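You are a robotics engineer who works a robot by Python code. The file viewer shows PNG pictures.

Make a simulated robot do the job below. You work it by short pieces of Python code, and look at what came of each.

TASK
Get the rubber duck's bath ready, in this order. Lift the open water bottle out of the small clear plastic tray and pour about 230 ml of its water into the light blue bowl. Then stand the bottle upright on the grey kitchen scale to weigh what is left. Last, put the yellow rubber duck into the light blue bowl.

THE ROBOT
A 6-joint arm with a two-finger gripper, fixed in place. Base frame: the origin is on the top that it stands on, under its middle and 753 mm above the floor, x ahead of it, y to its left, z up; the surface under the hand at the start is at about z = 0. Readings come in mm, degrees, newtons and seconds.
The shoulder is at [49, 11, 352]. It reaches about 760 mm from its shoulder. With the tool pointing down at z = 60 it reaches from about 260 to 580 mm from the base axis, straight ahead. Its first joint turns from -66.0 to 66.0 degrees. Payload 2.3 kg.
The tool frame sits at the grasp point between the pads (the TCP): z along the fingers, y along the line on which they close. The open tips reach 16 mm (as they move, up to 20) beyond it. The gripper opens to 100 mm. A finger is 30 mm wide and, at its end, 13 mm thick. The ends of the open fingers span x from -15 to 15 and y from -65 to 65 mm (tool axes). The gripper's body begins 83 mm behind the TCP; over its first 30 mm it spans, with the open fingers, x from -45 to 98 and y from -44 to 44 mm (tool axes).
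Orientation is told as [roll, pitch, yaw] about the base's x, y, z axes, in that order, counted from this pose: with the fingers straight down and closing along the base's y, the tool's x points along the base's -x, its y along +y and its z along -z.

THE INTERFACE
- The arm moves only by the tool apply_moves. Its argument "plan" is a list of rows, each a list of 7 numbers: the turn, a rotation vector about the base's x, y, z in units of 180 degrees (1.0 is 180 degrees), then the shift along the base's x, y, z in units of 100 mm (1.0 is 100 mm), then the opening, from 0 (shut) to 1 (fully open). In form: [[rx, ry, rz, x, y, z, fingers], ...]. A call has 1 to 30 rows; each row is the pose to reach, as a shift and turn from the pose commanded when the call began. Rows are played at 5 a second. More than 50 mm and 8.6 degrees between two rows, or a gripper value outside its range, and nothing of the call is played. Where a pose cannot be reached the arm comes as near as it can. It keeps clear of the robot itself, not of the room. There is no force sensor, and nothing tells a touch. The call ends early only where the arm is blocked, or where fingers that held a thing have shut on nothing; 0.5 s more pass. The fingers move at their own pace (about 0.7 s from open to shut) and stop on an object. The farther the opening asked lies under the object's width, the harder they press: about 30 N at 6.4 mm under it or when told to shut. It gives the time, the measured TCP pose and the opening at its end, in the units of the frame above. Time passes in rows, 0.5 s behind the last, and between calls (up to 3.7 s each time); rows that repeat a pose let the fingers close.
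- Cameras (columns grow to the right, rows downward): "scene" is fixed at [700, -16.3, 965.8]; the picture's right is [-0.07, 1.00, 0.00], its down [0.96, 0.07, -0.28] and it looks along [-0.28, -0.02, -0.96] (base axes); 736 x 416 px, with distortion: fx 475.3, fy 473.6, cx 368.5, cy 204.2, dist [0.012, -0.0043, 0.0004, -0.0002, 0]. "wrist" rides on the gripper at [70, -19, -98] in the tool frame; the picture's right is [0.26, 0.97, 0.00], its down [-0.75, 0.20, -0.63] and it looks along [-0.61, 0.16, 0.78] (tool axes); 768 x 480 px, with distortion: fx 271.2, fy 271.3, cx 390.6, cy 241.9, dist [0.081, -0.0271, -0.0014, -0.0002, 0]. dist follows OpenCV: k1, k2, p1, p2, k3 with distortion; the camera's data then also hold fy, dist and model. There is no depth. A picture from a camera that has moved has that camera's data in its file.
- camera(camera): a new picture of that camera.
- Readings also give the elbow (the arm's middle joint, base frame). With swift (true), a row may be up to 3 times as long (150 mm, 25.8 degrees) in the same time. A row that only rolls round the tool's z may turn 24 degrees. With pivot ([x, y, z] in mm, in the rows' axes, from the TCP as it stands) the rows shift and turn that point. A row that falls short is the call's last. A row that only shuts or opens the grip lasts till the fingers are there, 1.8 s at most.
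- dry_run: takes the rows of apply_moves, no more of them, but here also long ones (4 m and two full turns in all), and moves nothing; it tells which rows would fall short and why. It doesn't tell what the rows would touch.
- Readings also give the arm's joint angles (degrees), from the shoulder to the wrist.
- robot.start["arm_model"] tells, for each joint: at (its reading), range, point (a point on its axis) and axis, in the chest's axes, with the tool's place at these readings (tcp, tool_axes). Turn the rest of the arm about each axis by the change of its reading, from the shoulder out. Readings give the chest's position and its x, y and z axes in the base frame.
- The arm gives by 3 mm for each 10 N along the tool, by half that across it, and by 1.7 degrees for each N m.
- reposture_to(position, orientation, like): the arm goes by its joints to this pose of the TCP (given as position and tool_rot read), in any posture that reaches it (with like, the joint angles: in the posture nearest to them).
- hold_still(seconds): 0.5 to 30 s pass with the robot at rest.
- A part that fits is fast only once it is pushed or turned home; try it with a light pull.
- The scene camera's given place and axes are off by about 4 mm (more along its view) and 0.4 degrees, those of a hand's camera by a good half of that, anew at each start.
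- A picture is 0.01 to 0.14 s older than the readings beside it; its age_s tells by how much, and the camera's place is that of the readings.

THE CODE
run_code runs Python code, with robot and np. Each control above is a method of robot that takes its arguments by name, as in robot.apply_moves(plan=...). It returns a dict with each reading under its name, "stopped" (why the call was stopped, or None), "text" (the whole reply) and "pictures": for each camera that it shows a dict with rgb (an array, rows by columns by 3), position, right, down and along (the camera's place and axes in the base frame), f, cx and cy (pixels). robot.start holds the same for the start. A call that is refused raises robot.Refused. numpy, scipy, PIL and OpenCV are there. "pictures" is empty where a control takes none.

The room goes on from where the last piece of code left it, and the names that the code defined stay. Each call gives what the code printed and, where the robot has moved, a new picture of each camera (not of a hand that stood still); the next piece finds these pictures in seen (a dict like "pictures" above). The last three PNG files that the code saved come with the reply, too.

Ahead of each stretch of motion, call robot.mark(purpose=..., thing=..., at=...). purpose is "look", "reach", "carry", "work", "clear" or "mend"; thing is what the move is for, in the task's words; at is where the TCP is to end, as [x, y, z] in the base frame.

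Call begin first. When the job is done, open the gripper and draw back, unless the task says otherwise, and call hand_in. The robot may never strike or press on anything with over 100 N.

Request:
begin()

```text
The code runs in /workdir/runs/start0.
clock: 0.0
position: [355.2, 78.3, 371.1]
tool_rot: [0.0, 0.0, -0.1]
grip_width: 100.0
joint angles: [-12.4, 9.6, 0.0, 99.9, 0.0, 70.5, 12.4]
elbow: [123.0, 24.2, 642.4]
chest position: [0.3, -0.1, 352.4]
chest axes: [[1.0, -0.0004, 0.0], [0.0004, 1.0, 0.0], [0.0, 0.0, 1.0]]
at 0 s; pictures: scene, wrist
```

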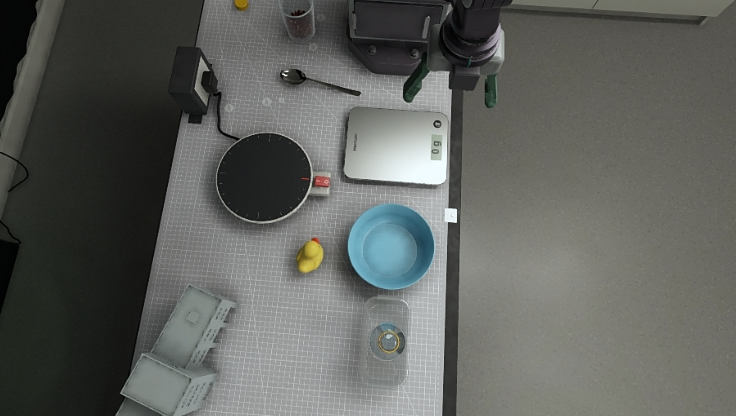

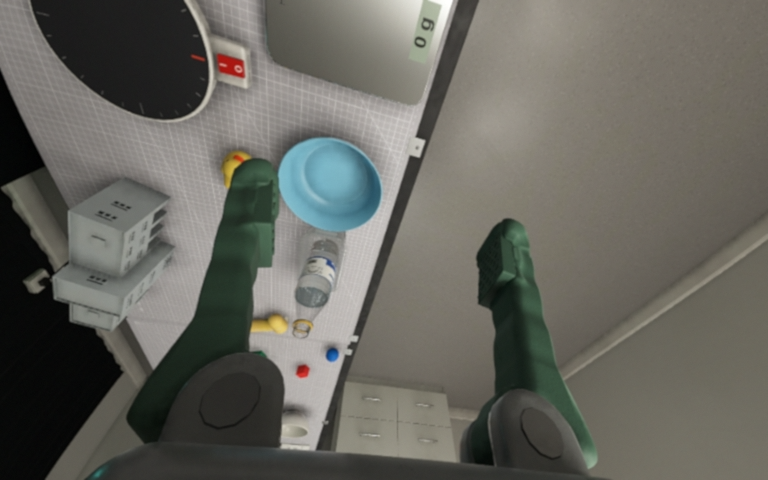

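```python
import cv2, json
from PIL import Image
s=robot.start
for k,v in s.items():
    if k!='pictures': print(k, v)
for c,p in s['pictures'].items():
    print(c,{k:v for k,v in p.items() if k!='rgb'})
P0=s['pictures']
def crop(p,box,sc,name):
    im=Image.fromarray(p['rgb'] if isinstance(p,dict) else p).crop(box)
    im=im.resize((int(im.width*sc),int(im.height*sc)),Image.BICUBIC); im.save(name)
crop(P0['scene'],(280,180,480,416),5,'a.png')
crop(P0['wrist'],(200,110,420,370),4,'b.png')
crop(P0['scene'],(150,0,550,230),3,'c.png')
```

```text
stopped None
text clock: 0.0
position: [355.2, 78.3, 371.1]
tool_rot: [0.0, 0.0, -0.1]
grip_width: 100.0
joint angles: [-12.4, 9.6, 0.0, 99.9, 0.0, 70.5, 12.4]
elbow: [123.0, 24.2, 642.4]
chest position: [0.3, -0.1, 352.4]
chest axes: [[1.0, -0.0004, 0.0], [0.0004, 1.0, 0.0], [0.0, 0.0, 1.0]]
clock 0.0
position [355.2, 78.3, 371.1]
tool_rot [0.0, 0.0, -0.1]
grip_width 100.0
joint angles [-12.4, 9.6, 0.0, 99.9, 0.0, 70.5, 12.4]
elbow [123.0, 24.2, 642.4]
chest position [0.3, -0.1, 352.4]
chest axes [[1.0, -0.0004, 0.0], [0.0004, 1.0, 0.0], [0.0, 0.0, 1.0]]
arm_model {'at': [-12.4, 9.59, 0.0, 99.86, 0.0, 70.52, 12.44], 'range': [[-64.0, 64.0], [-84.0, 118.0], [0.0, 0.0], [2.0, 147.0], [-164.0, 164.0], [-115.0, 115.0], [-172.0, 172.0]], 'point': [[0.0, 0.0, -112.0], [48.8, 10.7, 0.0], [63.3, 13.9, 87.9], [122.3, 26.9, 288.5], [202.4, 44.5, 287.2], [354.5, 77.9, 232.2], [354.6, 77.9, 169.2]], 'axis': [[0.0, 0.0, -1.0], [-0.2147, 0.9767, 0.0], [0.0, 0.0, 0.0], [-0.2147, 0.9767, 0.0], [0.921, 0.2024, -0.333], [-0.2147, 0.9767, -0.0001], [0.0005, 0.0, -1.0]], 'slides': [False, False, False, False, False, False, False], 'tcp': [354.6, 77.9, 19.2], 'tool_axes': [[-1.0, 0.0007, -0.0005], [0.0007, 1.0, 0.0001], [0.0005, 0.0, -1.0]]}
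scene {'position': array([700. , -16.3, 965.8]), 'right': array([-0.075 ,  0.9972,  0.    ]), 'down': array([ 0.9576,  0.0721, -0.2788]), 'along': array([-0.278 , -0.0209, -0.9603]), 'f': 475.3, 'cx': 368.5, 'cy': 204.2, 'fy': 473.6, 'dist': array([ 0.012 , -0.0043,  0.0004, -0.0002,  0.    ]), 'model': 'radial', 'age_s': 0.047}
wrist {'position': array([283.7,  58.7, 468.7]), 'right': array([-2.582e-01,  9.661e-01,  1.000e-04]), 'down': array([0.7498, 0.2003, 0.6307]), 'along': array([ 0.6093,  0.163 , -0.776 ]), 'f': 271.2, 'cx': 390.6, 'cy': 241.9, 'fy': 271.3, 'dist': array([ 0.081 , -0.0271, -0.0014, -0.0002,  0.    ]), 'model': 'radial', 'age_s': 0.032}
at 0 s; pictures: a.png, b.png, c.png
```

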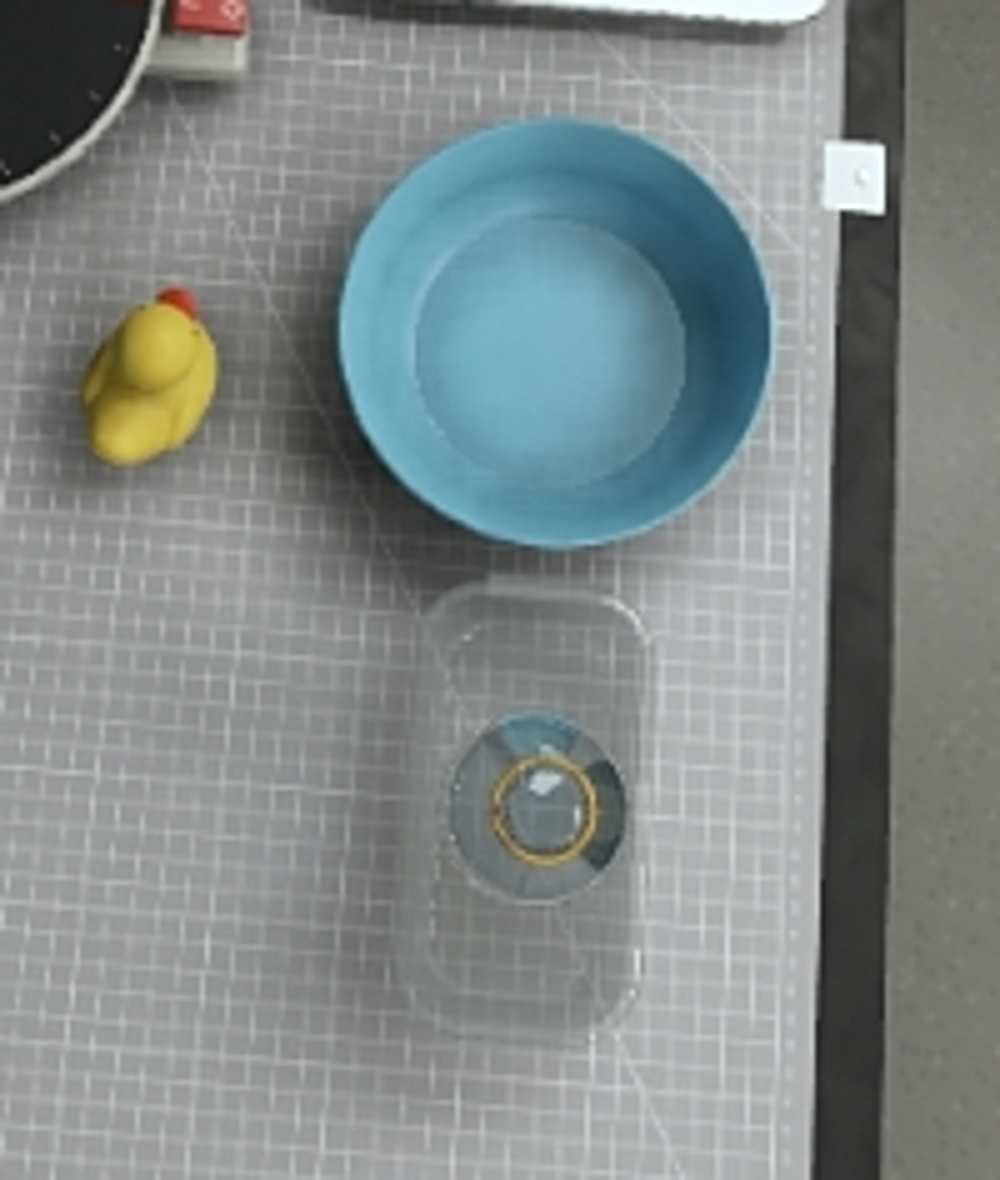

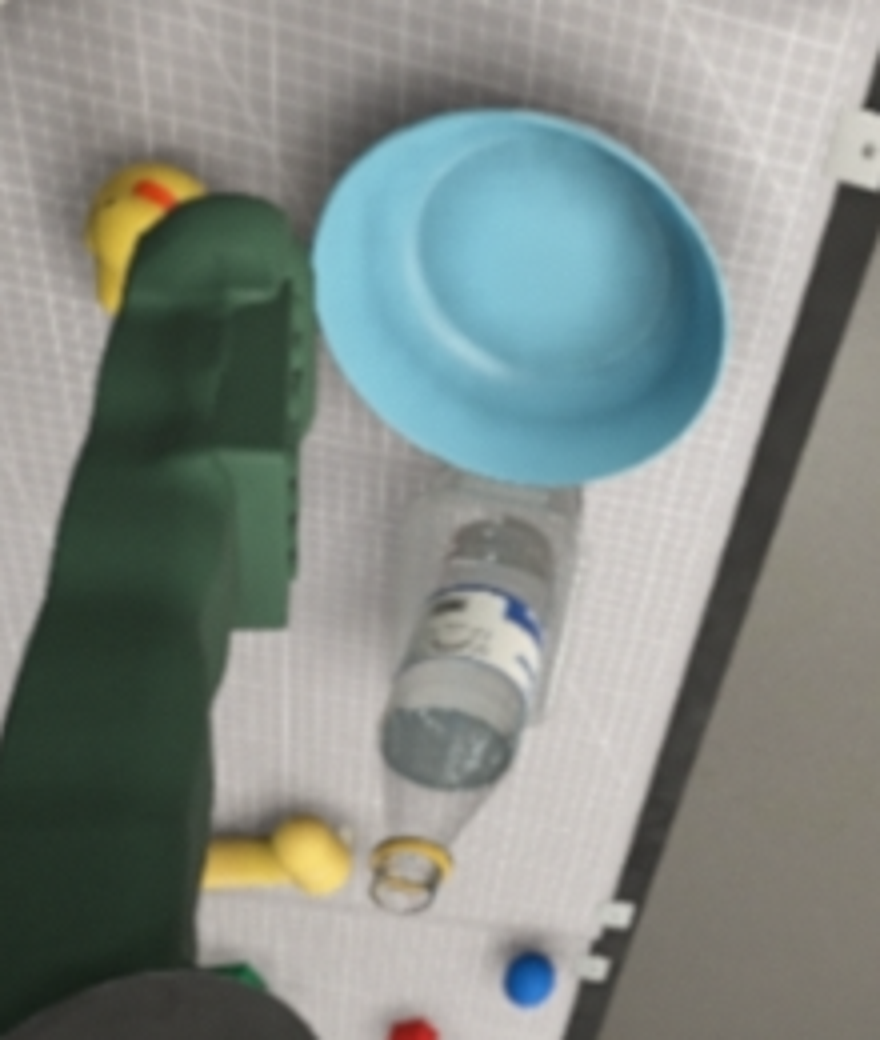

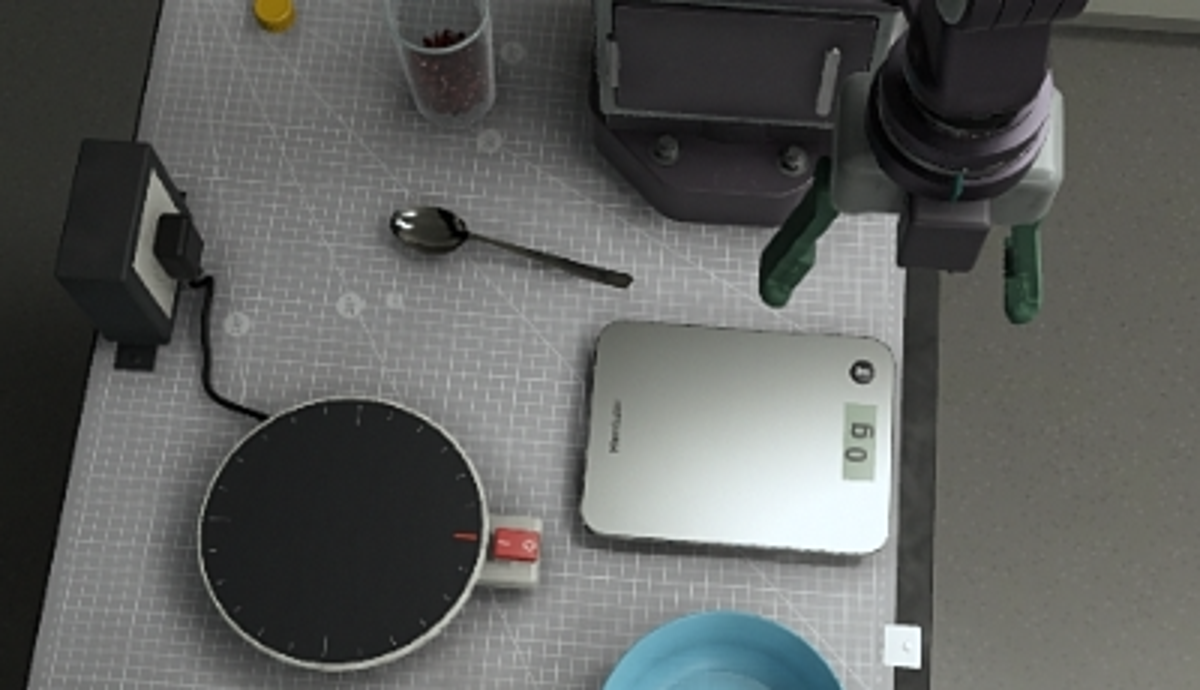

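```python
from scipy.spatial.transform import Rotation as Rot
from scipy.optimize import least_squares
def K(p): return np.array([[p['f'],0,p['cx']],[0,p['fy'],p['cy']],[0,0,1.]])
def Rc(p):
    M=np.array([p['right'],p['down'],p['along']],float); u,_,vt=np.linalg.svd(M); return u@vt
def ray(p,uv):
    n=cv2.undistortPoints(np.array([[uv]],float),K(p),np.array(p['dist'],float))[0,0]
    d=Rc(p).T@np.array([n[0],n[1],1]); return np.array(p['position'],float), d/np.linalg.norm(d)
def onz(p,uv,z):
    o,d=ray(p,uv); return o+d*(z-o[2])/d[2]
def proj(p,X):
    X=np.atleast_2d(np.array(X,float)); Xc=(X-p['position'])@Rc(p).T
    return cv2.projectPoints(Xc,np.zeros(3),np.zeros(3),K(p),np.array(p['dist'],float))[0][:,0]
def tri(obs):
    A=np.zeros((3,3));b=np.zeros(3)
    for p,uv in obs:
        o,d=ray(p,uv);M=np.eye(3)-np.outer(d,d);A+=M;b+=M@o
    X=np.linalg.solve(A,b)
    return X,[np.round(proj(p,X)[0]-uv,1) for p,uv in obs]
np.set_printoptions(precision=1,suppress=True)
def avgpic(cam,n=8):
    ps=[robot.camera(camera=cam)['pictures'][cam] for i in range(n)]
    p=dict(ps[0]); p['rgb']=np.mean([q['rgb'] for q in ps],0).round().astype(np.uint8); return p
S0=avgpic('scene');W0=avgpic('wrist')
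A=lambda x,y:(280+x/5-.5,180+y/5-.5)
B=lambda x,y:(200+x/4-.5,110+y/4-.5)
print('ring',tri([(S0,A(545,811)),(W0,B(412,865))]))
print('bowl',tri([(S0,A(556,333)),(W0,B(520,297))]))
print('disp',tri([(S0,(436,147)),(W0,(424,32))]))
print('beak',tri([(S0,A(178,297)),(W0,B(155,195))]))
for uv in [(350,107),(448,113),(446,185),(343,178)]: print(onz(S0,uv,20))
crop(S0,(350,285,430,400),9,'a.png')
crop(W0,(275,215,365,350),8,'b.png')
print(robot.camera(camera='scene')['text'])
```

```text
ring (array([697.8,  17.3, 205.8]), [array([1.9, 0.4]), array([-1.8, -0.4])])
bowl (array([517.1,  14.1,  50. ]), [array([0.3, 0.1]), array([-0.4, -0.2])])
disp (array([291. , 100.6,  28.5]), [array([1.7, 0.1]), array([-2.7, -1.1])])
beak (array([ 514.2, -132.4,   43.8]), [array([1.8, 1. ]), array([-2.9, -1.4])])
[206.1 -94.3  20. ]
[204.6 121.3  20. ]
[372. 122.  20.]
[372.7 -94.8  20. ]
taken
at 0 s; pictures: a.png, b.png
```

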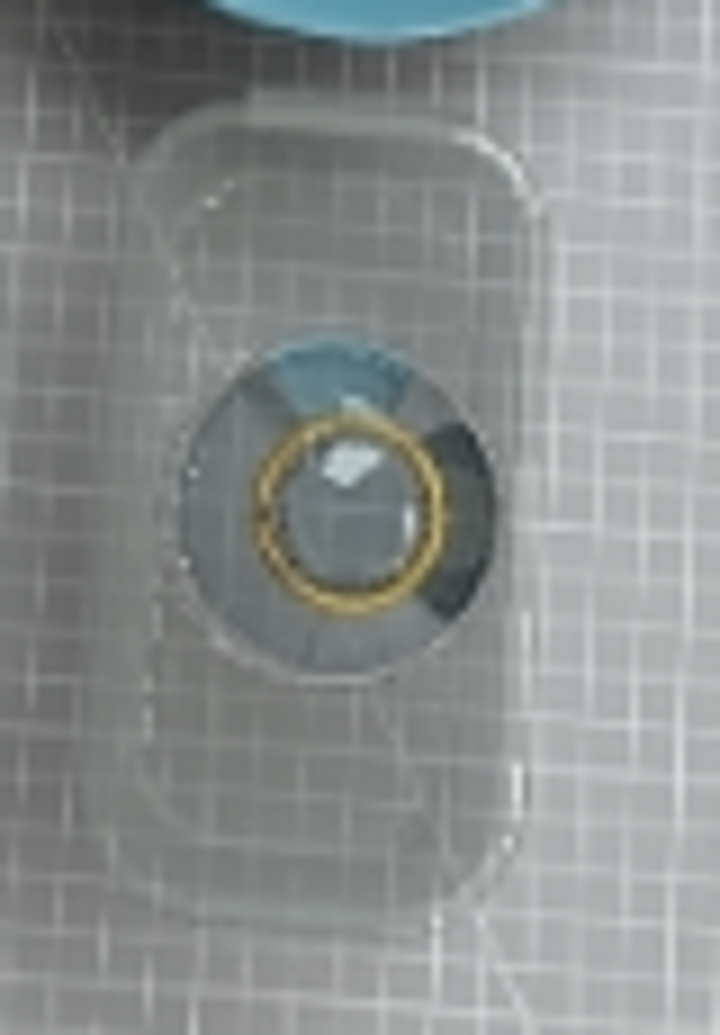

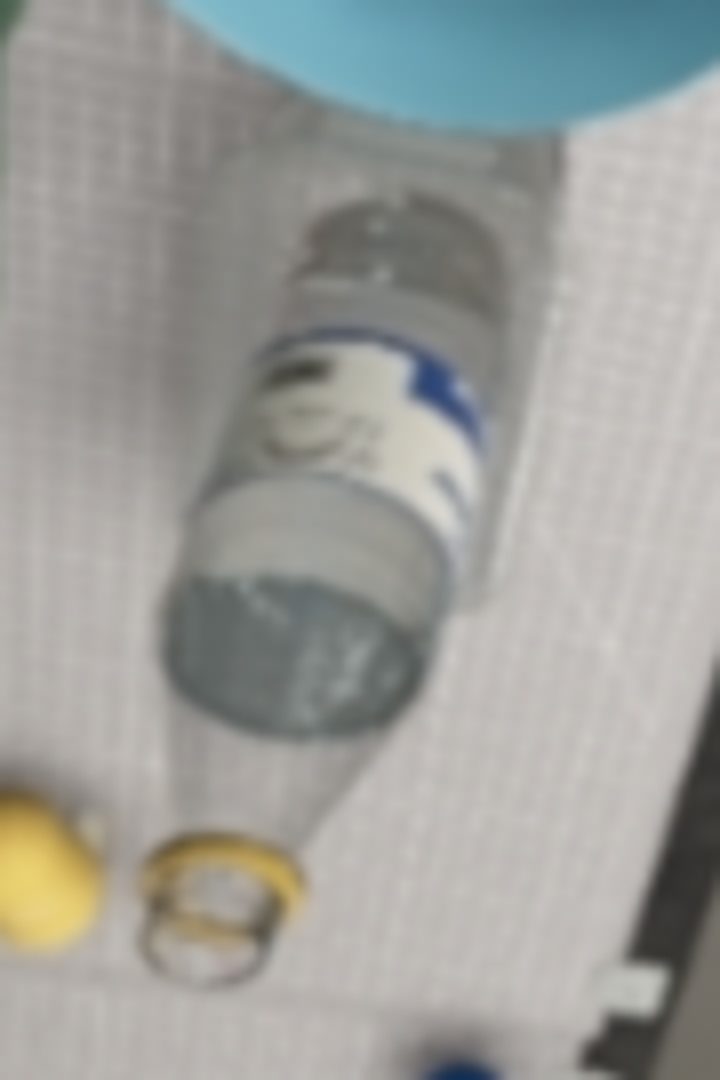

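```python
am=s['arm_model']; chest=np.array(s['chest position']); chR=np.array(s['chest axes']).T
idx=[0,1,3,4,5,6]
AX=np.array(am['axis'])[idx]; AX=AX/np.linalg.norm(AX,axis=1)[:,None]; PT=np.array(am['point'])[idx]; Q0=np.array(am['at'])[idx]; RG=np.array(am['range'])[idx]
TA=np.array(am['tool_axes']).T
def fk(q,full=False):
    R=np.eye(3);t=np.zeros(3);pts=[]
    for i in range(6):
        pts.append(chR@(R@PT[i]+t)+chest)
        Ri=Rot.from_rotvec(AX[i]*np.radians(q[i]-Q0[i])).as_matrix()
        t=R@(PT[i]-Ri@PT[i])+t; R=R@Ri
    p=chR@(R@np.array(am['tcp'])+t)+chest; Rt=chR@R@TA
    return (p,Rt,np.array(pts)) if full else (p,Rt)
def ik(p,R,q):
    def f(x):
        a,b=fk(x); return np.r_[a-p,Rot.from_matrix(b@R.T).as_rotvec()*300,(x-q)*1e-3]
    r=least_squares(f,np.array(q,float)); return r.x,np.linalg.norm(r.fun[:6])
RD=np.diag([-1.,1,-1])
def Rrpy(r): return Rot.from_euler('xyz',r,degrees=True).as_matrix()@RD
def rpy(R): return Rot.from_matrix(R@RD).as_euler('xyz',degrees=True)
def Rax(a,d): a=np.array(a,float); return Rot.from_rotvec(a/np.linalg.norm(a)*np.radians(d)).as_matrix()
def Rg(th,yaw): return Rax([0,0,1],yaw)@Rax([0,1,0],-(90-th))@RD
def bluemask(p):
    r=p['rgb'].astype(float); return (r[...,2]-r[...,0])
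def contour(p,thr,seed):
    m=cv2.resize(bluemask(p),None,fx=4,fy=4,interpolation=cv2.INTER_CUBIC)>thr
    n,l=cv2.connectedComponents(m.astype(np.uint8)); m=(l==l[int(seed[1]*4),int(seed[0]*4)])
    c=max(cv2.findContours(m.astype(np.uint8),cv2.RETR_EXTERNAL,cv2.CHAIN_APPROX_NONE)[0],key=len)[:,0]
    return (c+.5)/4-.5
cs=contour(S0,30,(391,247))[::12]; cw=contour(W0,30,(330,180))[::12]
for z in [45,50,55,60,65]:
    out=[]
    for p,c in [(S0,cs),(W0,cw)]:
        X=np.array([onz(p,u,z) for u in c])[:,:2]
        r=least_squares(lambda x:np.linalg.norm(X-x[:2],axis=1)-x[2],[517,14,80],loss='soft_l1'); out.append((r.x,round(r.fun.std(),2)))
    print(z,out)
crop(W0,(130,0,480,200),4,'a.png'); crop(S0,(280,100,470,240),6,'b.png')
```

```text
45 [(array([513.6,  13.6,  86.3]), np.float64(0.18)), (array([531.1,  17.8,  88.1]), np.float64(0.42))]
50 [(array([514.6,  13.4,  85.9]), np.float64(0.18)), (array([528.1,  18.3,  87.1]), np.float64(0.41))]
55 [(array([515.6,  13.2,  85.4]), np.float64(0.18)), (array([525.2,  18.7,  86. ]), np.float64(0.41))]
60 [(array([516.7,  13.1,  84.9]), np.float64(0.18)), (array([522.3,  19.2,  85. ]), np.float64(0.4))]
65 [(array([517.7,  12.9,  84.5]), np.float64(0.18)), (array([519.4,  19.7,  83.9]), np.float64(0.4))]
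at 0 s; pictures: a.png, b.png
```

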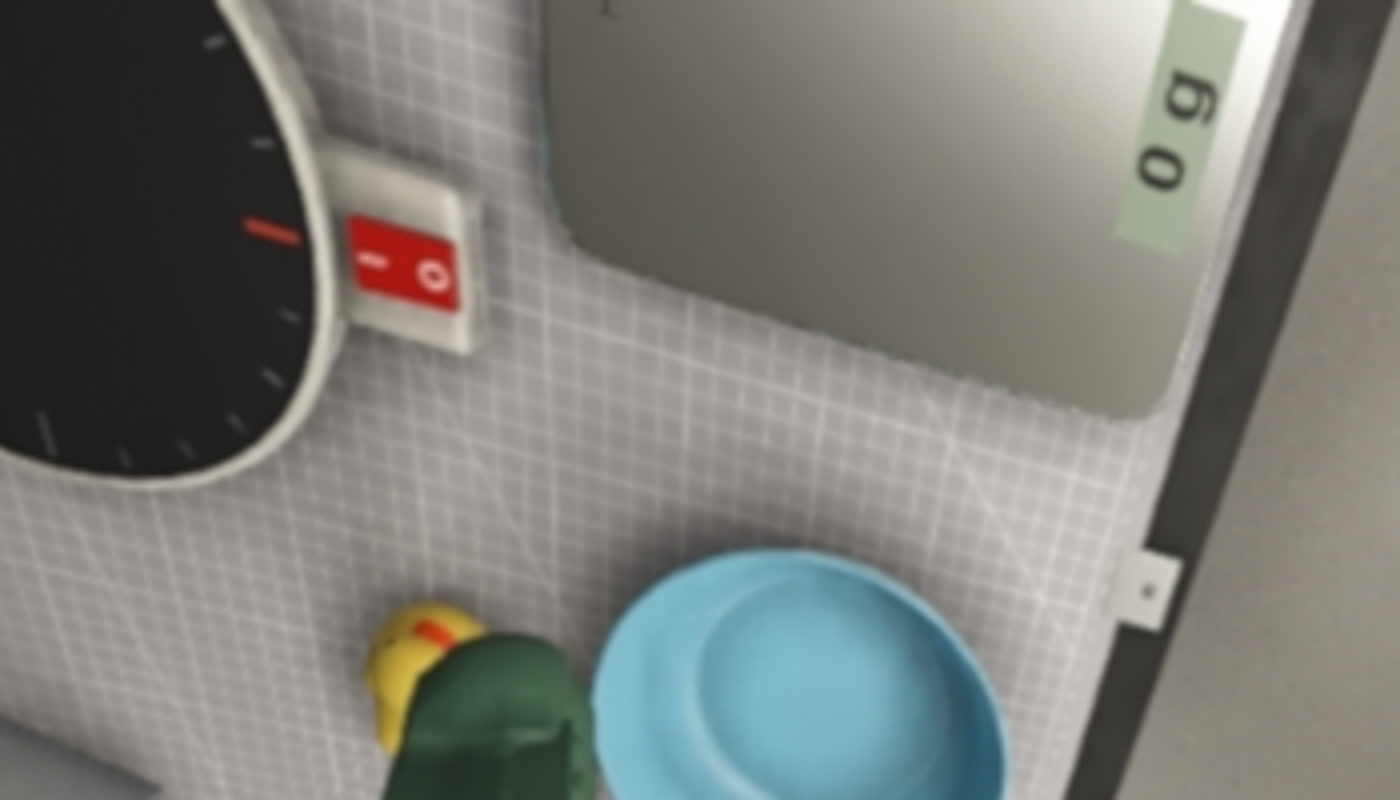

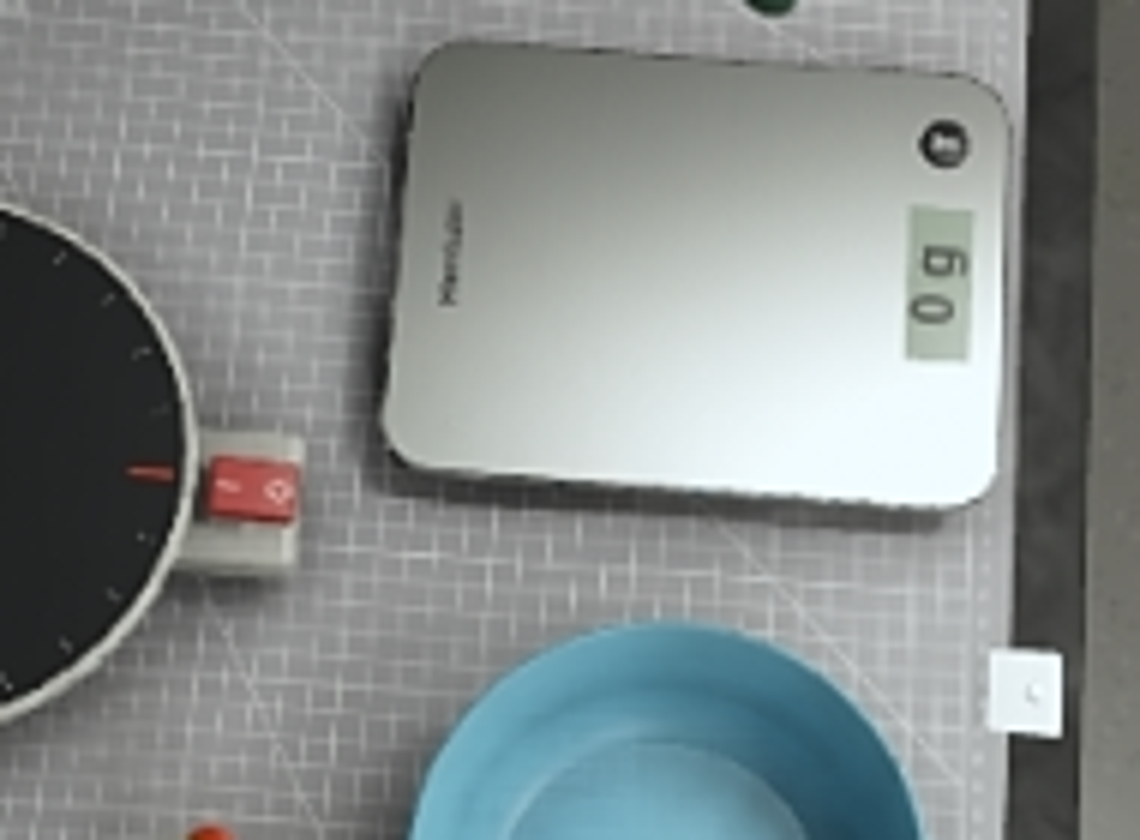

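```python
def overlay(p,box,sc,polys,name,gain=None):
    im=np.array(Image.fromarray(p['rgb']).crop(box).resize((int((box[2]-box[0])*sc),int((box[3]-box[1])*sc)),Image.BICUBIC))
    if gain: im=np.clip((im.astype(float)-gain[0])*255/(gain[1]-gain[0]),0,255).astype(np.uint8)
    for X,col in polys:
        uv=(proj(p,X)+.5-np.array(box[:2]))*sc-.5
        cv2.polylines(im,[np.round(uv*8).astype(np.int32)],False,col,1,cv2.LINE_AA,3)
    Image.fromarray(im).save(name)
def circ(c,r,z,n=73):
    t=np.linspace(0,2*np.pi,n); return np.c_[c[0]+r*np.cos(t),c[1]+r*np.sin(t),np.full(n,z)]
C8=lambda x,y:(275+x/8-.5,215+y/8-.5)
def onx(p,uv,x):
    o,d=ray(p,uv); return o+d*(x-o[0])/d[0]
for n,uv,x in [('mouth',C8(208,940),699),('ring',C8(224,888),699),('water',C8(295,658),699),('bottom front',C8(410,195),672),('label lo',C8(375,332),668),('label hi',C8(335,478),668)]:
    print(n,onx(W0,uv,x))
bc=(699,22)
overlay(W0,(275,215,365,350),8,[(circ(bc,r,z),(255,0,0)) for r,z in [(28,3),(31,60),(31,110),(31,145),(17,206),(13,220)]],'a.png')
Wa=lambda x,y:(130+x/4-.5,y/4-.5); Sb=lambda x,y:(280+x/6-.5,100+y/6-.5)
FE={'0':(Sb(932,309),Wa(1161,169)),'dA':(Sb(905,359),Wa(1115,235)),'dB':(Sb(970,361),Wa(1183,254)),'O':(Sb(278,491),Wa(434,275)),'I':(Sb(229,487),Wa(372,261)),'red':(Sb(152,472),Wa(272,232)),'clip':(Sb(1034,691),Wa(1149,591))}
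for k,(a,b) in FE.items(): print(k,tri([(S0,a),(W0,b)]))
th=38
q=Q0.copy()
for n,p,R in [('pre',[610,19,170],Rg(th,1.8)),('grasp',[699,22,118],Rg(th,1.8)),('lift',[699,22,200],Rg(th,1.8))]:
    q,e=ik(np.array(p,float),R,q); print(n,q,e)
for ya in [-20,0,20,40]:
  q1=q.copy()
  for t in [0,30,60,90]:
    Rb=Rax([0,0,1],ya)@Rax([1,0,0],t)
    lip=np.array([519,18,0])+Rax([0,0,1],ya)@np.array([0,25,{0:300,30:240,60:150,90:100}[t]])
    p=lip-Rb@np.array([0,-12,102]); q1,e=ik(p,Rb@Rg(th,0),q1); print('pour',ya,t,p,q1,round(e,1))
for ya in [50,60,70,80,90]:
    q1,e=ik(np.array([292,5,143.]),Rg(th,ya),[30,30,130,-90,-50,0]); print('scale',ya,q1,round(e,1))
    q1,e=ik(np.array([292,5,203.]),Rg(th,ya),q1); print('scale up',ya,q1,round(e,1))
```

```text
mouth [699.   20.  216.8]
ring [699.   20.1 205. ]
water [699.   20.6 145.4]
bottom front [672.   18.1   9.8]
label lo [668.   20.   68.4]
label hi [668.   20.7 118. ]
0 (array([301.2,  98.3,  30.3]), [array([1.7, 0.1]), array([-2.7, -1.1])])
dA (array([320.9,  89.4,  30.1]), [array([1.7, 0.2]), array([-2.5, -1.1])])
dB (array([320.1, 112.3,  31.2]), [array([1.8, 0. ]), array([-2.7, -0.9])])
O (array([ 390.1, -124.5,   35.2]), [array([1.7, 1.1]), array([-3.5, -2.4])])
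I (array([ 390.9, -141.4,   38.4]), [array([1.5, 1.1]), array([-3.3, -2.3])])
red (array([ 389.8, -167.3,   44.7]), [array([1.5, 1.2]), array([-3.7, -2.6])])
clip (array([433.3, 140.6,  12.5]), [array([ 1.7, -0. ]), array([-2. , -0.6])])
pre [ -1.8  54.3  98.1   0.  -24.4   0. ] 4.2071543967902085e-05
grasp [-1.8 74.7 61.1  0.1 -7.9 -0.1] 3.0171107716614463e-05
lift [-1.8 62.9 66.2  0.9 -1.1 -0.8] 2.00379672633738e-05
pour -20 0 [531.7  52.8 198. ] [-16.5  44.5 114.1  52.  -36.5 -21.4] 0.0
pour -20 30 [548.5  99.2 157.7] [-14.5  54.4 114.2  15.3 -46.7  32.7] 0.0
pour -20 60 [559.8 130.1 109.4] [-12.6  72.4 106.5  -1.5 -70.9  65.6] 0.0
pour -20 90 [562.4 137.3 112. ] [-11.3  84.4  97.4  -6.7 -91.8  89.8] 0.0
pour 0 0 [519.  55. 198.] [ -9.   41.7 123.3  11.7 -37.2  -3.8] 0.0
pour 0 30 [519.  104.4 157.7] [ -6.4  53.  121.3 -16.1 -52.3  38.1] 0.0
pour 0 60 [519.  137.3 109.4] [ -3.9  72.1 111.5 -29.7 -75.1  63.7] 0.0
pour 0 90 [519. 145. 112.] [ -2.3  84.2 101.2 -35.8 -94.4  86.8] 0.0
pour 20 0 [506.3  52.8 198. ] [  0.7  41.2 125.1 -26.1 -39.3   7.7] 0.0
pour 20 30 [489.5  99.2 157.7] [  3.2  53.  120.9 -47.5 -53.6  41.5] 0.0
pour 20 60 [478.2 130.1 109.4] [  5.4  72.2 109.3 -59.1 -72.8  64.2] 0.0
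pour 20 90 [475.6 137.3 112. ] [  6.8  84.3  97.8 -64.8 -90.9  88. ] 0.0
pour 40 0 [495.2  46.3 198. ] [  9.5  42.9 119.  -63.7 -41.9  20.6] 0.0
pour 40 30 [463.5  84.2 157.7] [ 11.1  54.6 113.2 -80.3 -54.9  50.5] 0.0
pour 40 60 [442.3 109.4 109.4] [ 12.4  73.2 100.2 -88.7 -71.8  72.5] 0.0
pour 40 90 [437.4 115.3 112. ] [ 13.3  85.5  87.5 -91.3 -90.2  97. ] 0.0
scale 50 [ 33.9  54.7 152.1 -65.8 -59.2 -31.4] 0.0
scale up 50 [ 33.9  36.  155.8 -75.1 -54.2 -14.6] 0.0
scale 60 [ 34.   52.3 145.7 -80.  -53.  -22.8] 0.0
scale up 60 [ 34.   35.7 149.  -90.3 -51.8  -5.9] 0.0
scale 70 [ 33.1  51.3 139.2 -94.7 -50.4 -13.3] 0.0
scale up 70 [  33.1   36.3  142.1 -104.2  -52.4    1.9] 0.0
scale 80 [  31.4   51.2  132.7 -108.5  -50.7   -4.6] 0.0
scale up 80 [  31.4   37.5  135.4 -116.2  -54.9    8.1] 0.0
scale 90 [  29.1   51.7  126.3 -120.5  -53.     2.2] 0.0
scale up 90 [  29.1   39.1  128.8 -126.2  -58.5   12.3] 0.0
at 0 s; pictures: a.png
```

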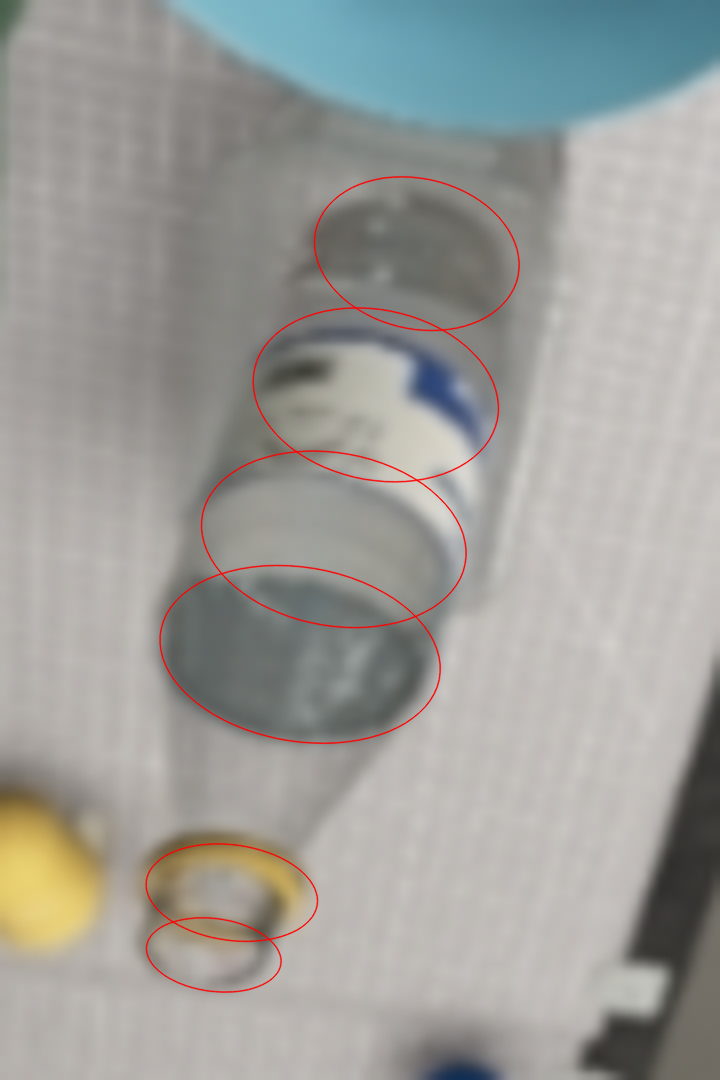

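```python
TH=35
cmd={'p':np.array(s['position'],float),'R':Rrpy([0,0,-0.05]),'q':Q0.copy()}
def mkrows(poses):
    return [list(map(float,np.r_[Rot.from_matrix(R@cmd['R'].T).as_rotvec()/np.pi,(np.array(p)-cmd['p'])/100,g])) for p,R,g in poses]
def check(poses,dry=True,show=True):
    q=cmd['q'].copy();pp,RR=cmd['p'],cmd['R']
    for p,R,g in poses:
        q,e=ik(np.array(p),R,q)
        if show: print(np.array(p),rpy(R),'q',q,'step',round(np.linalg.norm(p-pp),1),round(np.degrees(Rot.from_matrix(R@RR.T).magnitude()),1),'g',round(g,2),'' if e<.1 else e)
        pp,RR=np.array(p),R
    if dry: print(robot.dry_run(plan=mkrows(poses))['text'])
def go(poses):
    r=robot.apply_moves(plan=mkrows(poses)); print(r['text'])
    cmd['p']=np.array(poses[-1][0],float);cmd['R']=poses[-1][1];cmd['q']=np.array(r['joint angles'])[idx]
    print('cmd',cmd['p'],rpy(cmd['R']),'stopped',r['stopped']); return r
def ease(n): 
    t=np.arange(1,n+1)/n; return t*t*(3-2*t)
YA=np.degrees(np.arctan2(20.3,699))
ppre=np.array([622,622*20.3/699,160.]);Rpre=Rg(TH,YA)
qpre,_=ik(ppre,Rpre,[-1.8,54,98,0,-24,0])
path=[(*fk(Q0+(qpre-Q0)*u),1.0) for u in ease(14)]
check(path)
```

```text
[360.9  77.9 368. ] [ 0.2 -0.8 -0. ] q [-12.2  10.3  99.8   0.   69.1  12.3] step 6.5 0.8 g 1.0 
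[377.4  78.5 358. ] [ 0.6 -3.   0. ] q [-11.8  12.3  99.6   0.   65.   11.7] step 19.3 2.2 g 1.0 
[402.   78.8 342.8] [ 1.2 -6.4  0.1] q [-11.1  15.3  99.3   0.   58.8  11. ] step 29.0 3.4 g 1.0 
[432.3  78.  323.5] [  1.9 -10.8   0.1] q [-10.3  19.2  99.    0.   50.9  10. ] step 35.9 4.4 g 1.0 
[465.6  75.7 301.5] [  2.5 -15.9   0.1] q [-9.3 23.7 98.6  0.  41.7  8.8] step 40.0 5.1 g 1.0 
[499.2  71.5 278.1] [  3.  -21.5   0.1] q [-8.2 28.6 98.1  0.  31.6  7.5] step 41.2 5.6 g 1.0 
[530.8  65.3 254.6] [  3.2 -27.3   0. ] q [-7.1 33.8 97.7  0.  21.   6.2] step 39.9 5.9 g 1.0 
[558.5  57.5 232.1] [  3.2 -33.2   0. ] q [-5.9 38.9 97.2  0.  10.5  4.9] step 36.5 5.9 g 1.0 
[581.1  48.6 211.6] [  2.9 -38.9   0.1] q [-4.8 43.9 96.8  0.   0.4  3.6] step 31.7 5.7 g 1.0 
[598.1  39.6 194. ] [  2.4 -44.1   0.4] q [-3.8 48.4 96.4  0.  -8.8  2.5] step 26.2 5.2 g 1.0 
[609.8  31.2 179.6] [  1.7 -48.5   0.7] q [ -3.   52.2  96.    0.  -16.8   1.5] step 20.3 4.5 g 1.0 
[617.1  24.3 169. ] [  0.9 -51.9   1.1] q [ -2.3  55.3  95.7   0.  -23.    0.7] step 14.6 3.5 g 1.0 
[620.8  19.7 162.3] [  0.3 -54.2   1.5] q [ -1.9  57.3  95.6   0.  -27.    0.2] step 8.9 2.3 g 1.0 
[622.   18.1 160. ] [  0.  -55.    1.7] q [ -1.7  58.   95.5   0.  -28.5  -0. ] step 3.1 0.8 g 1.0 
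every row is in reach
at 0 s; pictures: scene, wrist
```

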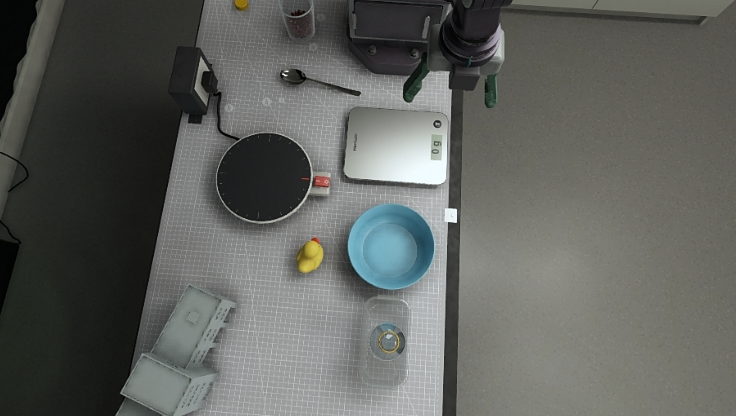

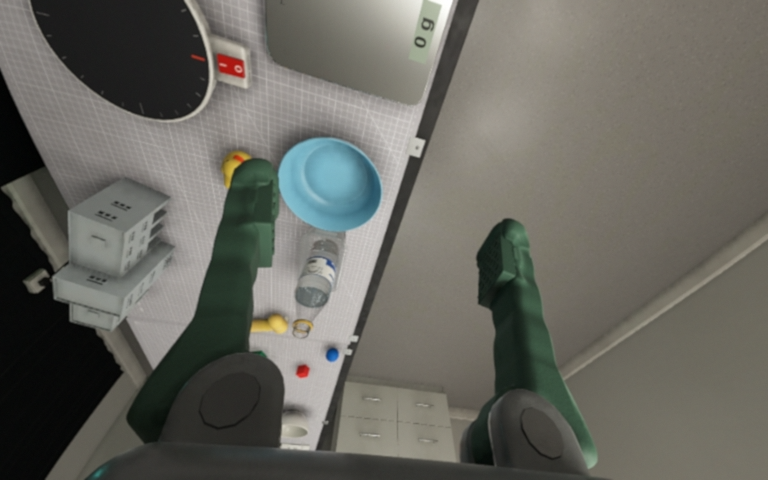

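```python
path=[(*fk(Q0+(qpre-Q0)*u),1.0) for u in ease(13)]
robot.mark(purpose='reach',thing='open water bottle',at=[699,20,112])
r=go(path)
W1=avgpic('wrist');S1=avgpic('scene')
crop(W1,(250,0,550,480),2.5,'a.png')
```

```text
clock: 3.1
position: [622.5, 17.5, 160.9]
tool_rot: [-0.2, -55.0, 2.0]
grip_width: 100.0
joint angles: [-1.5, 57.8, 0.0, 95.5, -0.5, -28.3, 0.1]
elbow: [313.9, 7.5, 491.7]
joints allow a turn about the tool's z of: [170.0, -170.0]
chest position: [0.3, -0.1, 352.4]
chest axes: [[1.0, 0.0, 0.0], [0.0, 1.0, 0.0], [0.0, 0.0, 1.0]]
cmd [622.   18.1 160. ] [  0.  -55.    1.7] stopped None
at 3 s; pictures: scene, wrist, a.png
```

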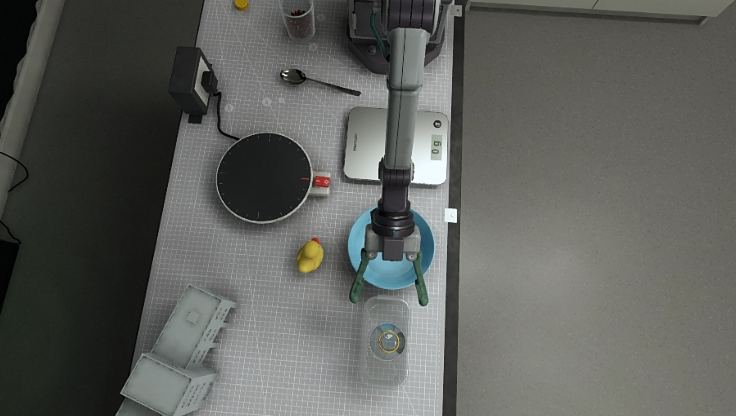

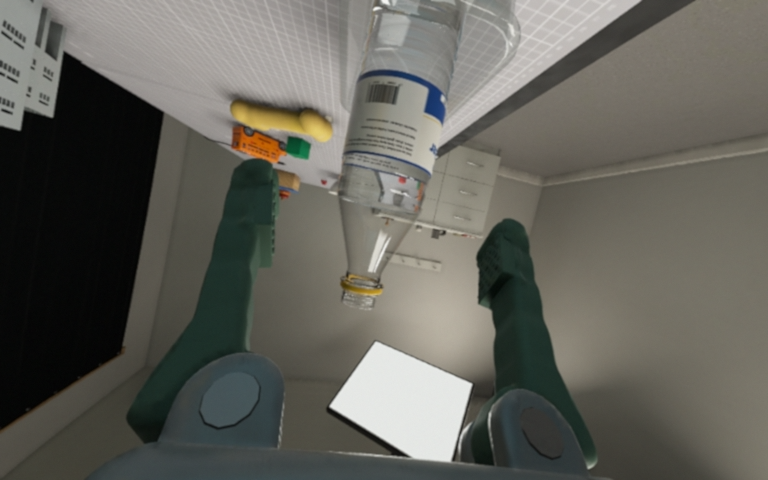

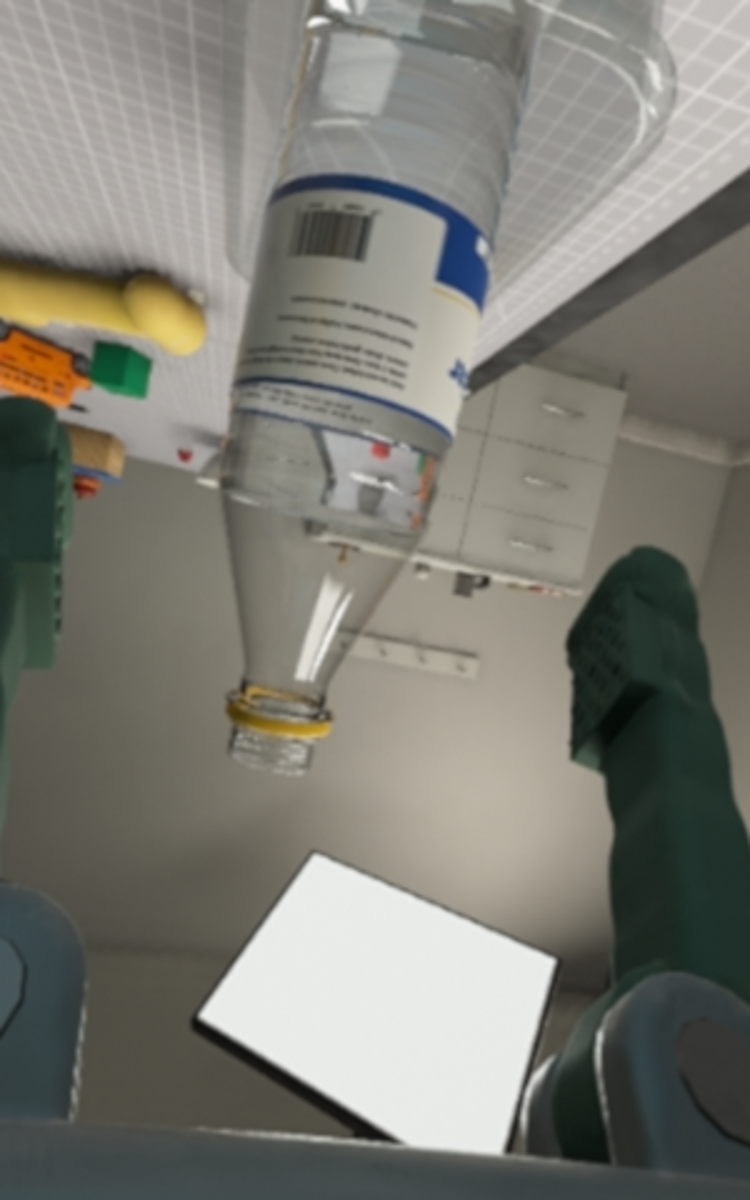

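```python
def rectify(p,O,U,V,ur,vr,sc,name=None,grid=10,gain=None,lines=[]):
    us=np.arange(ur[0],ur[1],1/sc);vs=np.arange(vr[1],vr[0],-1/sc)
    uu,vv=np.meshgrid(us,vs);X=np.array(O)+uu[...,None]*np.array(U)+vv[...,None]*np.array(V)
    Xc=(X-p['position'])@Rc(p).T;x=Xc[...,0]/Xc[...,2];y=Xc[...,1]/Xc[...,2];k1,k2,p1,p2,k3=p['dist'];r2=x*x+y*y;d=1+k1*r2+k2*r2*r2
    mx=(x*d+2*p1*x*y+p2*(r2+2*x*x))*p['f']+p['cx'];my=(y*d+p1*(r2+2*y*y)+2*p2*x*y)*p['fy']+p['cy']
    bad=(r2>3.5)|(Xc[...,2]<=0);mx[bad]=-9
    im=cv2.remap(p['rgb'],mx.astype(np.float32),my.astype(np.float32),cv2.INTER_CUBIC)
    raw=im.copy()
    if gain: im=np.clip((im.astype(float)-gain[0])*255/(gain[1]-gain[0]),0,255).astype(np.uint8)
    if grid:
        for u in range(int(np.ceil(ur[0]/grid))*grid,int(ur[1]),grid):
            for v in range(int(np.ceil(vr[0]/grid))*grid,int(vr[1]),grid):
                cv2.circle(im,(int((u-ur[0])*sc),int((vr[1]-v)*sc)),1,(255,0,0),-1)
            cv2.putText(im,str(u),(int((u-ur[0])*sc)-10,12),0,.4,(255,255,0),1)
        for v in range(int(np.ceil(vr[0]/grid))*grid,int(vr[1]),grid): cv2.putText(im,str(v),(0,int((vr[1]-v)*sc)+4),0,.4,(255,255,0),1)
    for L,col in lines:
        L=np.array(L,float);cv2.polylines(im,[np.round(np.c_[(L[:,0]-ur[0])*sc,(vr[1]-L[:,1])*sc]*8).astype(np.int32)],False,col,1,cv2.LINE_AA,3)
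    if name: Image.fromarray(im).save(name)
    return raw
D=lambda x,y:(250+x/2.5-.5,y/2.5-.5)
print(tri([(W0,C8(224,888)),(W1,D(279,713))]))
print(tri([(W0,C8(224,888)),(W1,D(279,713)),(S0,A(545,811))]))
bc=np.array([699,20.3,0]);v=bc-W1['position'];v[2]=0;print(W1['position'],np.linalg.norm(v));v/=np.linalg.norm(v);U=np.cross(v,[0,0,1])
rectify(W1,bc,U,[0,0,1],(-50,50),(110,230),9,'a.png',gain=(30,200))
_=rectify(W1,bc,U,[0,0,1],(-50,50),(-10,120),9,'b.png',gain=(30,200))
```

```text
(array([701.3,  19. , 203.7]), [array([-0.6,  0.1]), array([ 1.2, -0.1])])
(array([698.4,  17.4, 204. ]), [array([-1.5, -1. ]), array([-0.7,  0.9]), array([1.9, 0.8])])
[501.3  -6.2 157.6] 199.4681428198498
at 3 s; pictures: a.png, b.png
```

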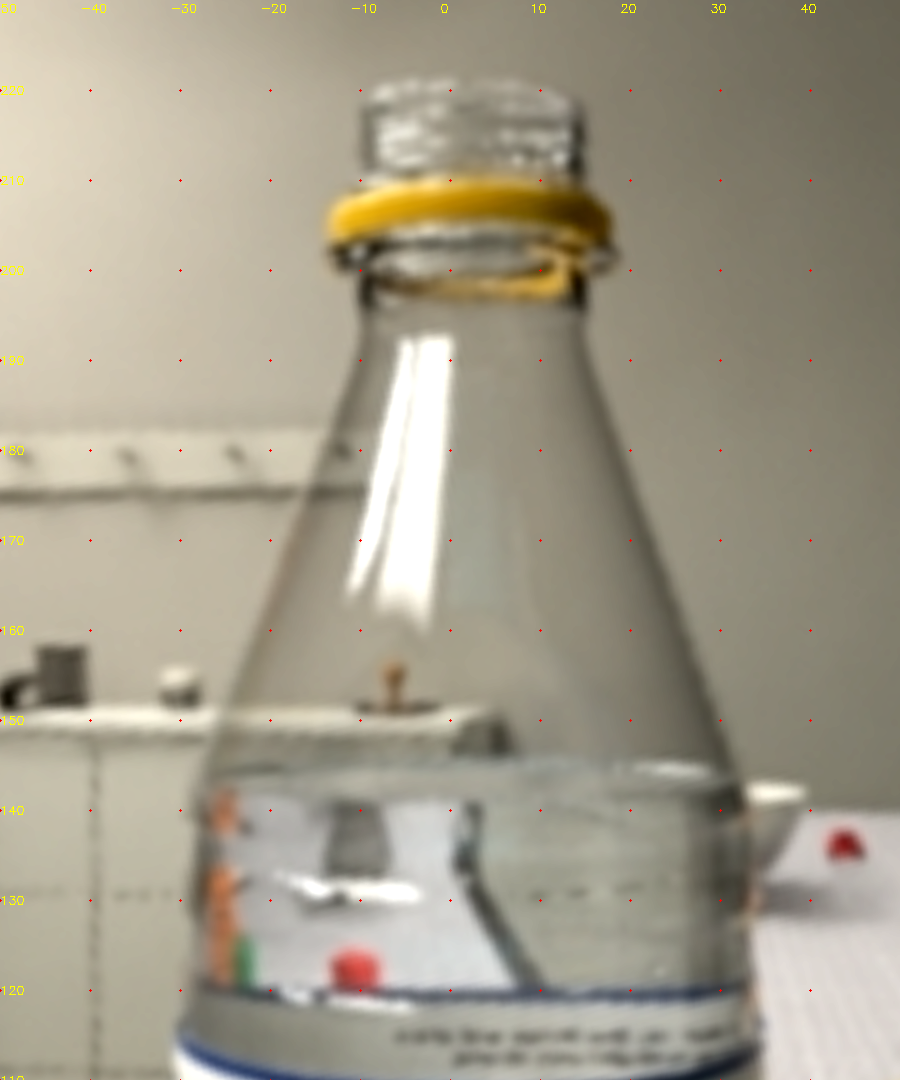

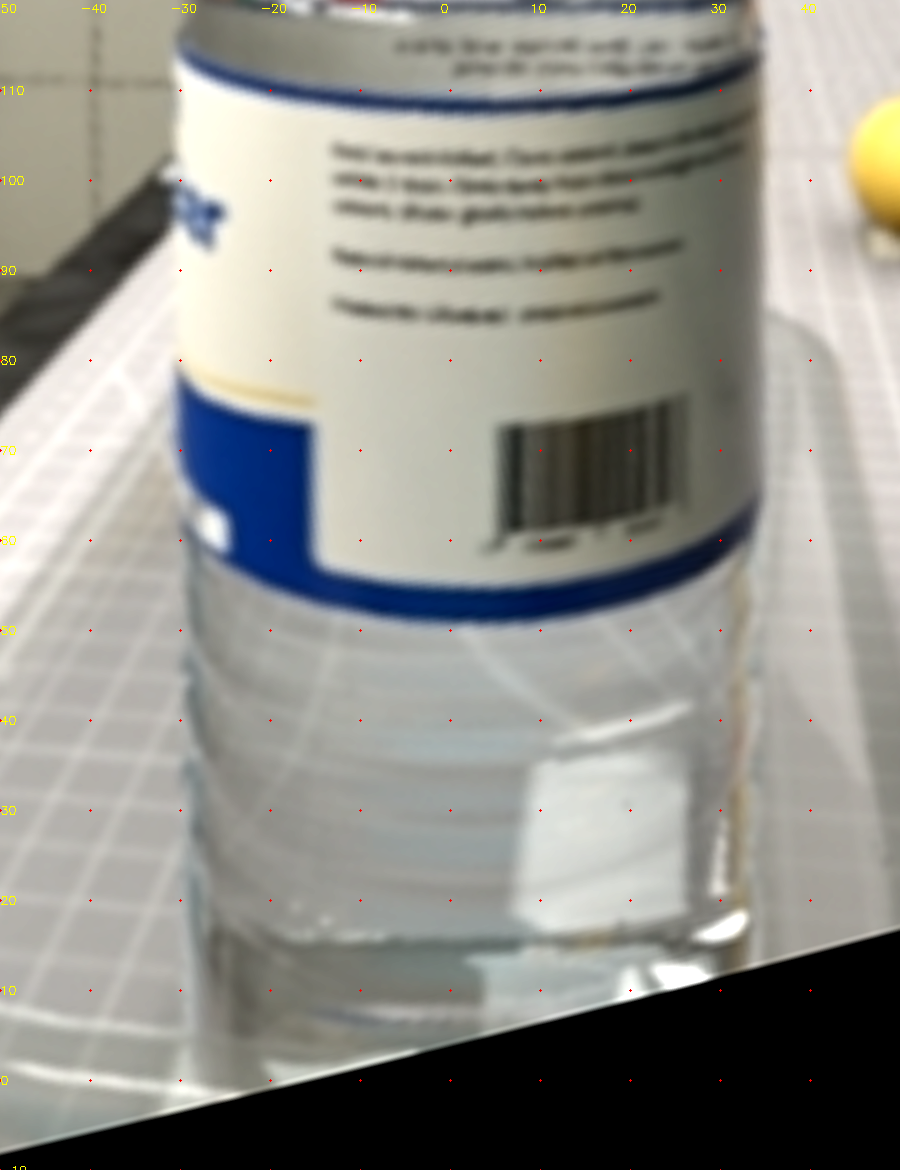

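```python
pt=np.array(r['position']);Rt=Rrpy(r['tool_rot'])
def tool(pts,pt,Rt): return pt+np.array(pts,float)@Rt.T
fl=lambda sg:[[0,sg*50,-20],[0,sg*50,16],[0,sg*63,16],[0,sg*63,-20]]
overlay(S1,(335,215,445,365),7,[(tool(fl(1),pt,Rt),(255,0,0)),(tool(fl(-1),pt,Rt),(255,0,0)),(circ((700,18),16,205),(255,0,0)),(tool([[-45,-15,-113],[-45,-15,-83],[-45,15,-83],[-45,15,-113]],pt,Rt),(255,0,0))],'a.png')
pd=lambda sg:[[-15,sg*50,-20],[-15,sg*50,16],[15,sg*50,16],[15,sg*50,-20],[-15,sg*50,-20]]
overlay(W1,(180,120,580,360),3,[(tool(pd(1),pt,Rt),(255,0,0)),(tool(pd(-1),pt,Rt),(255,0,0))],'b.png')
```

```text
at 3 s; pictures: a.png, b.png
```

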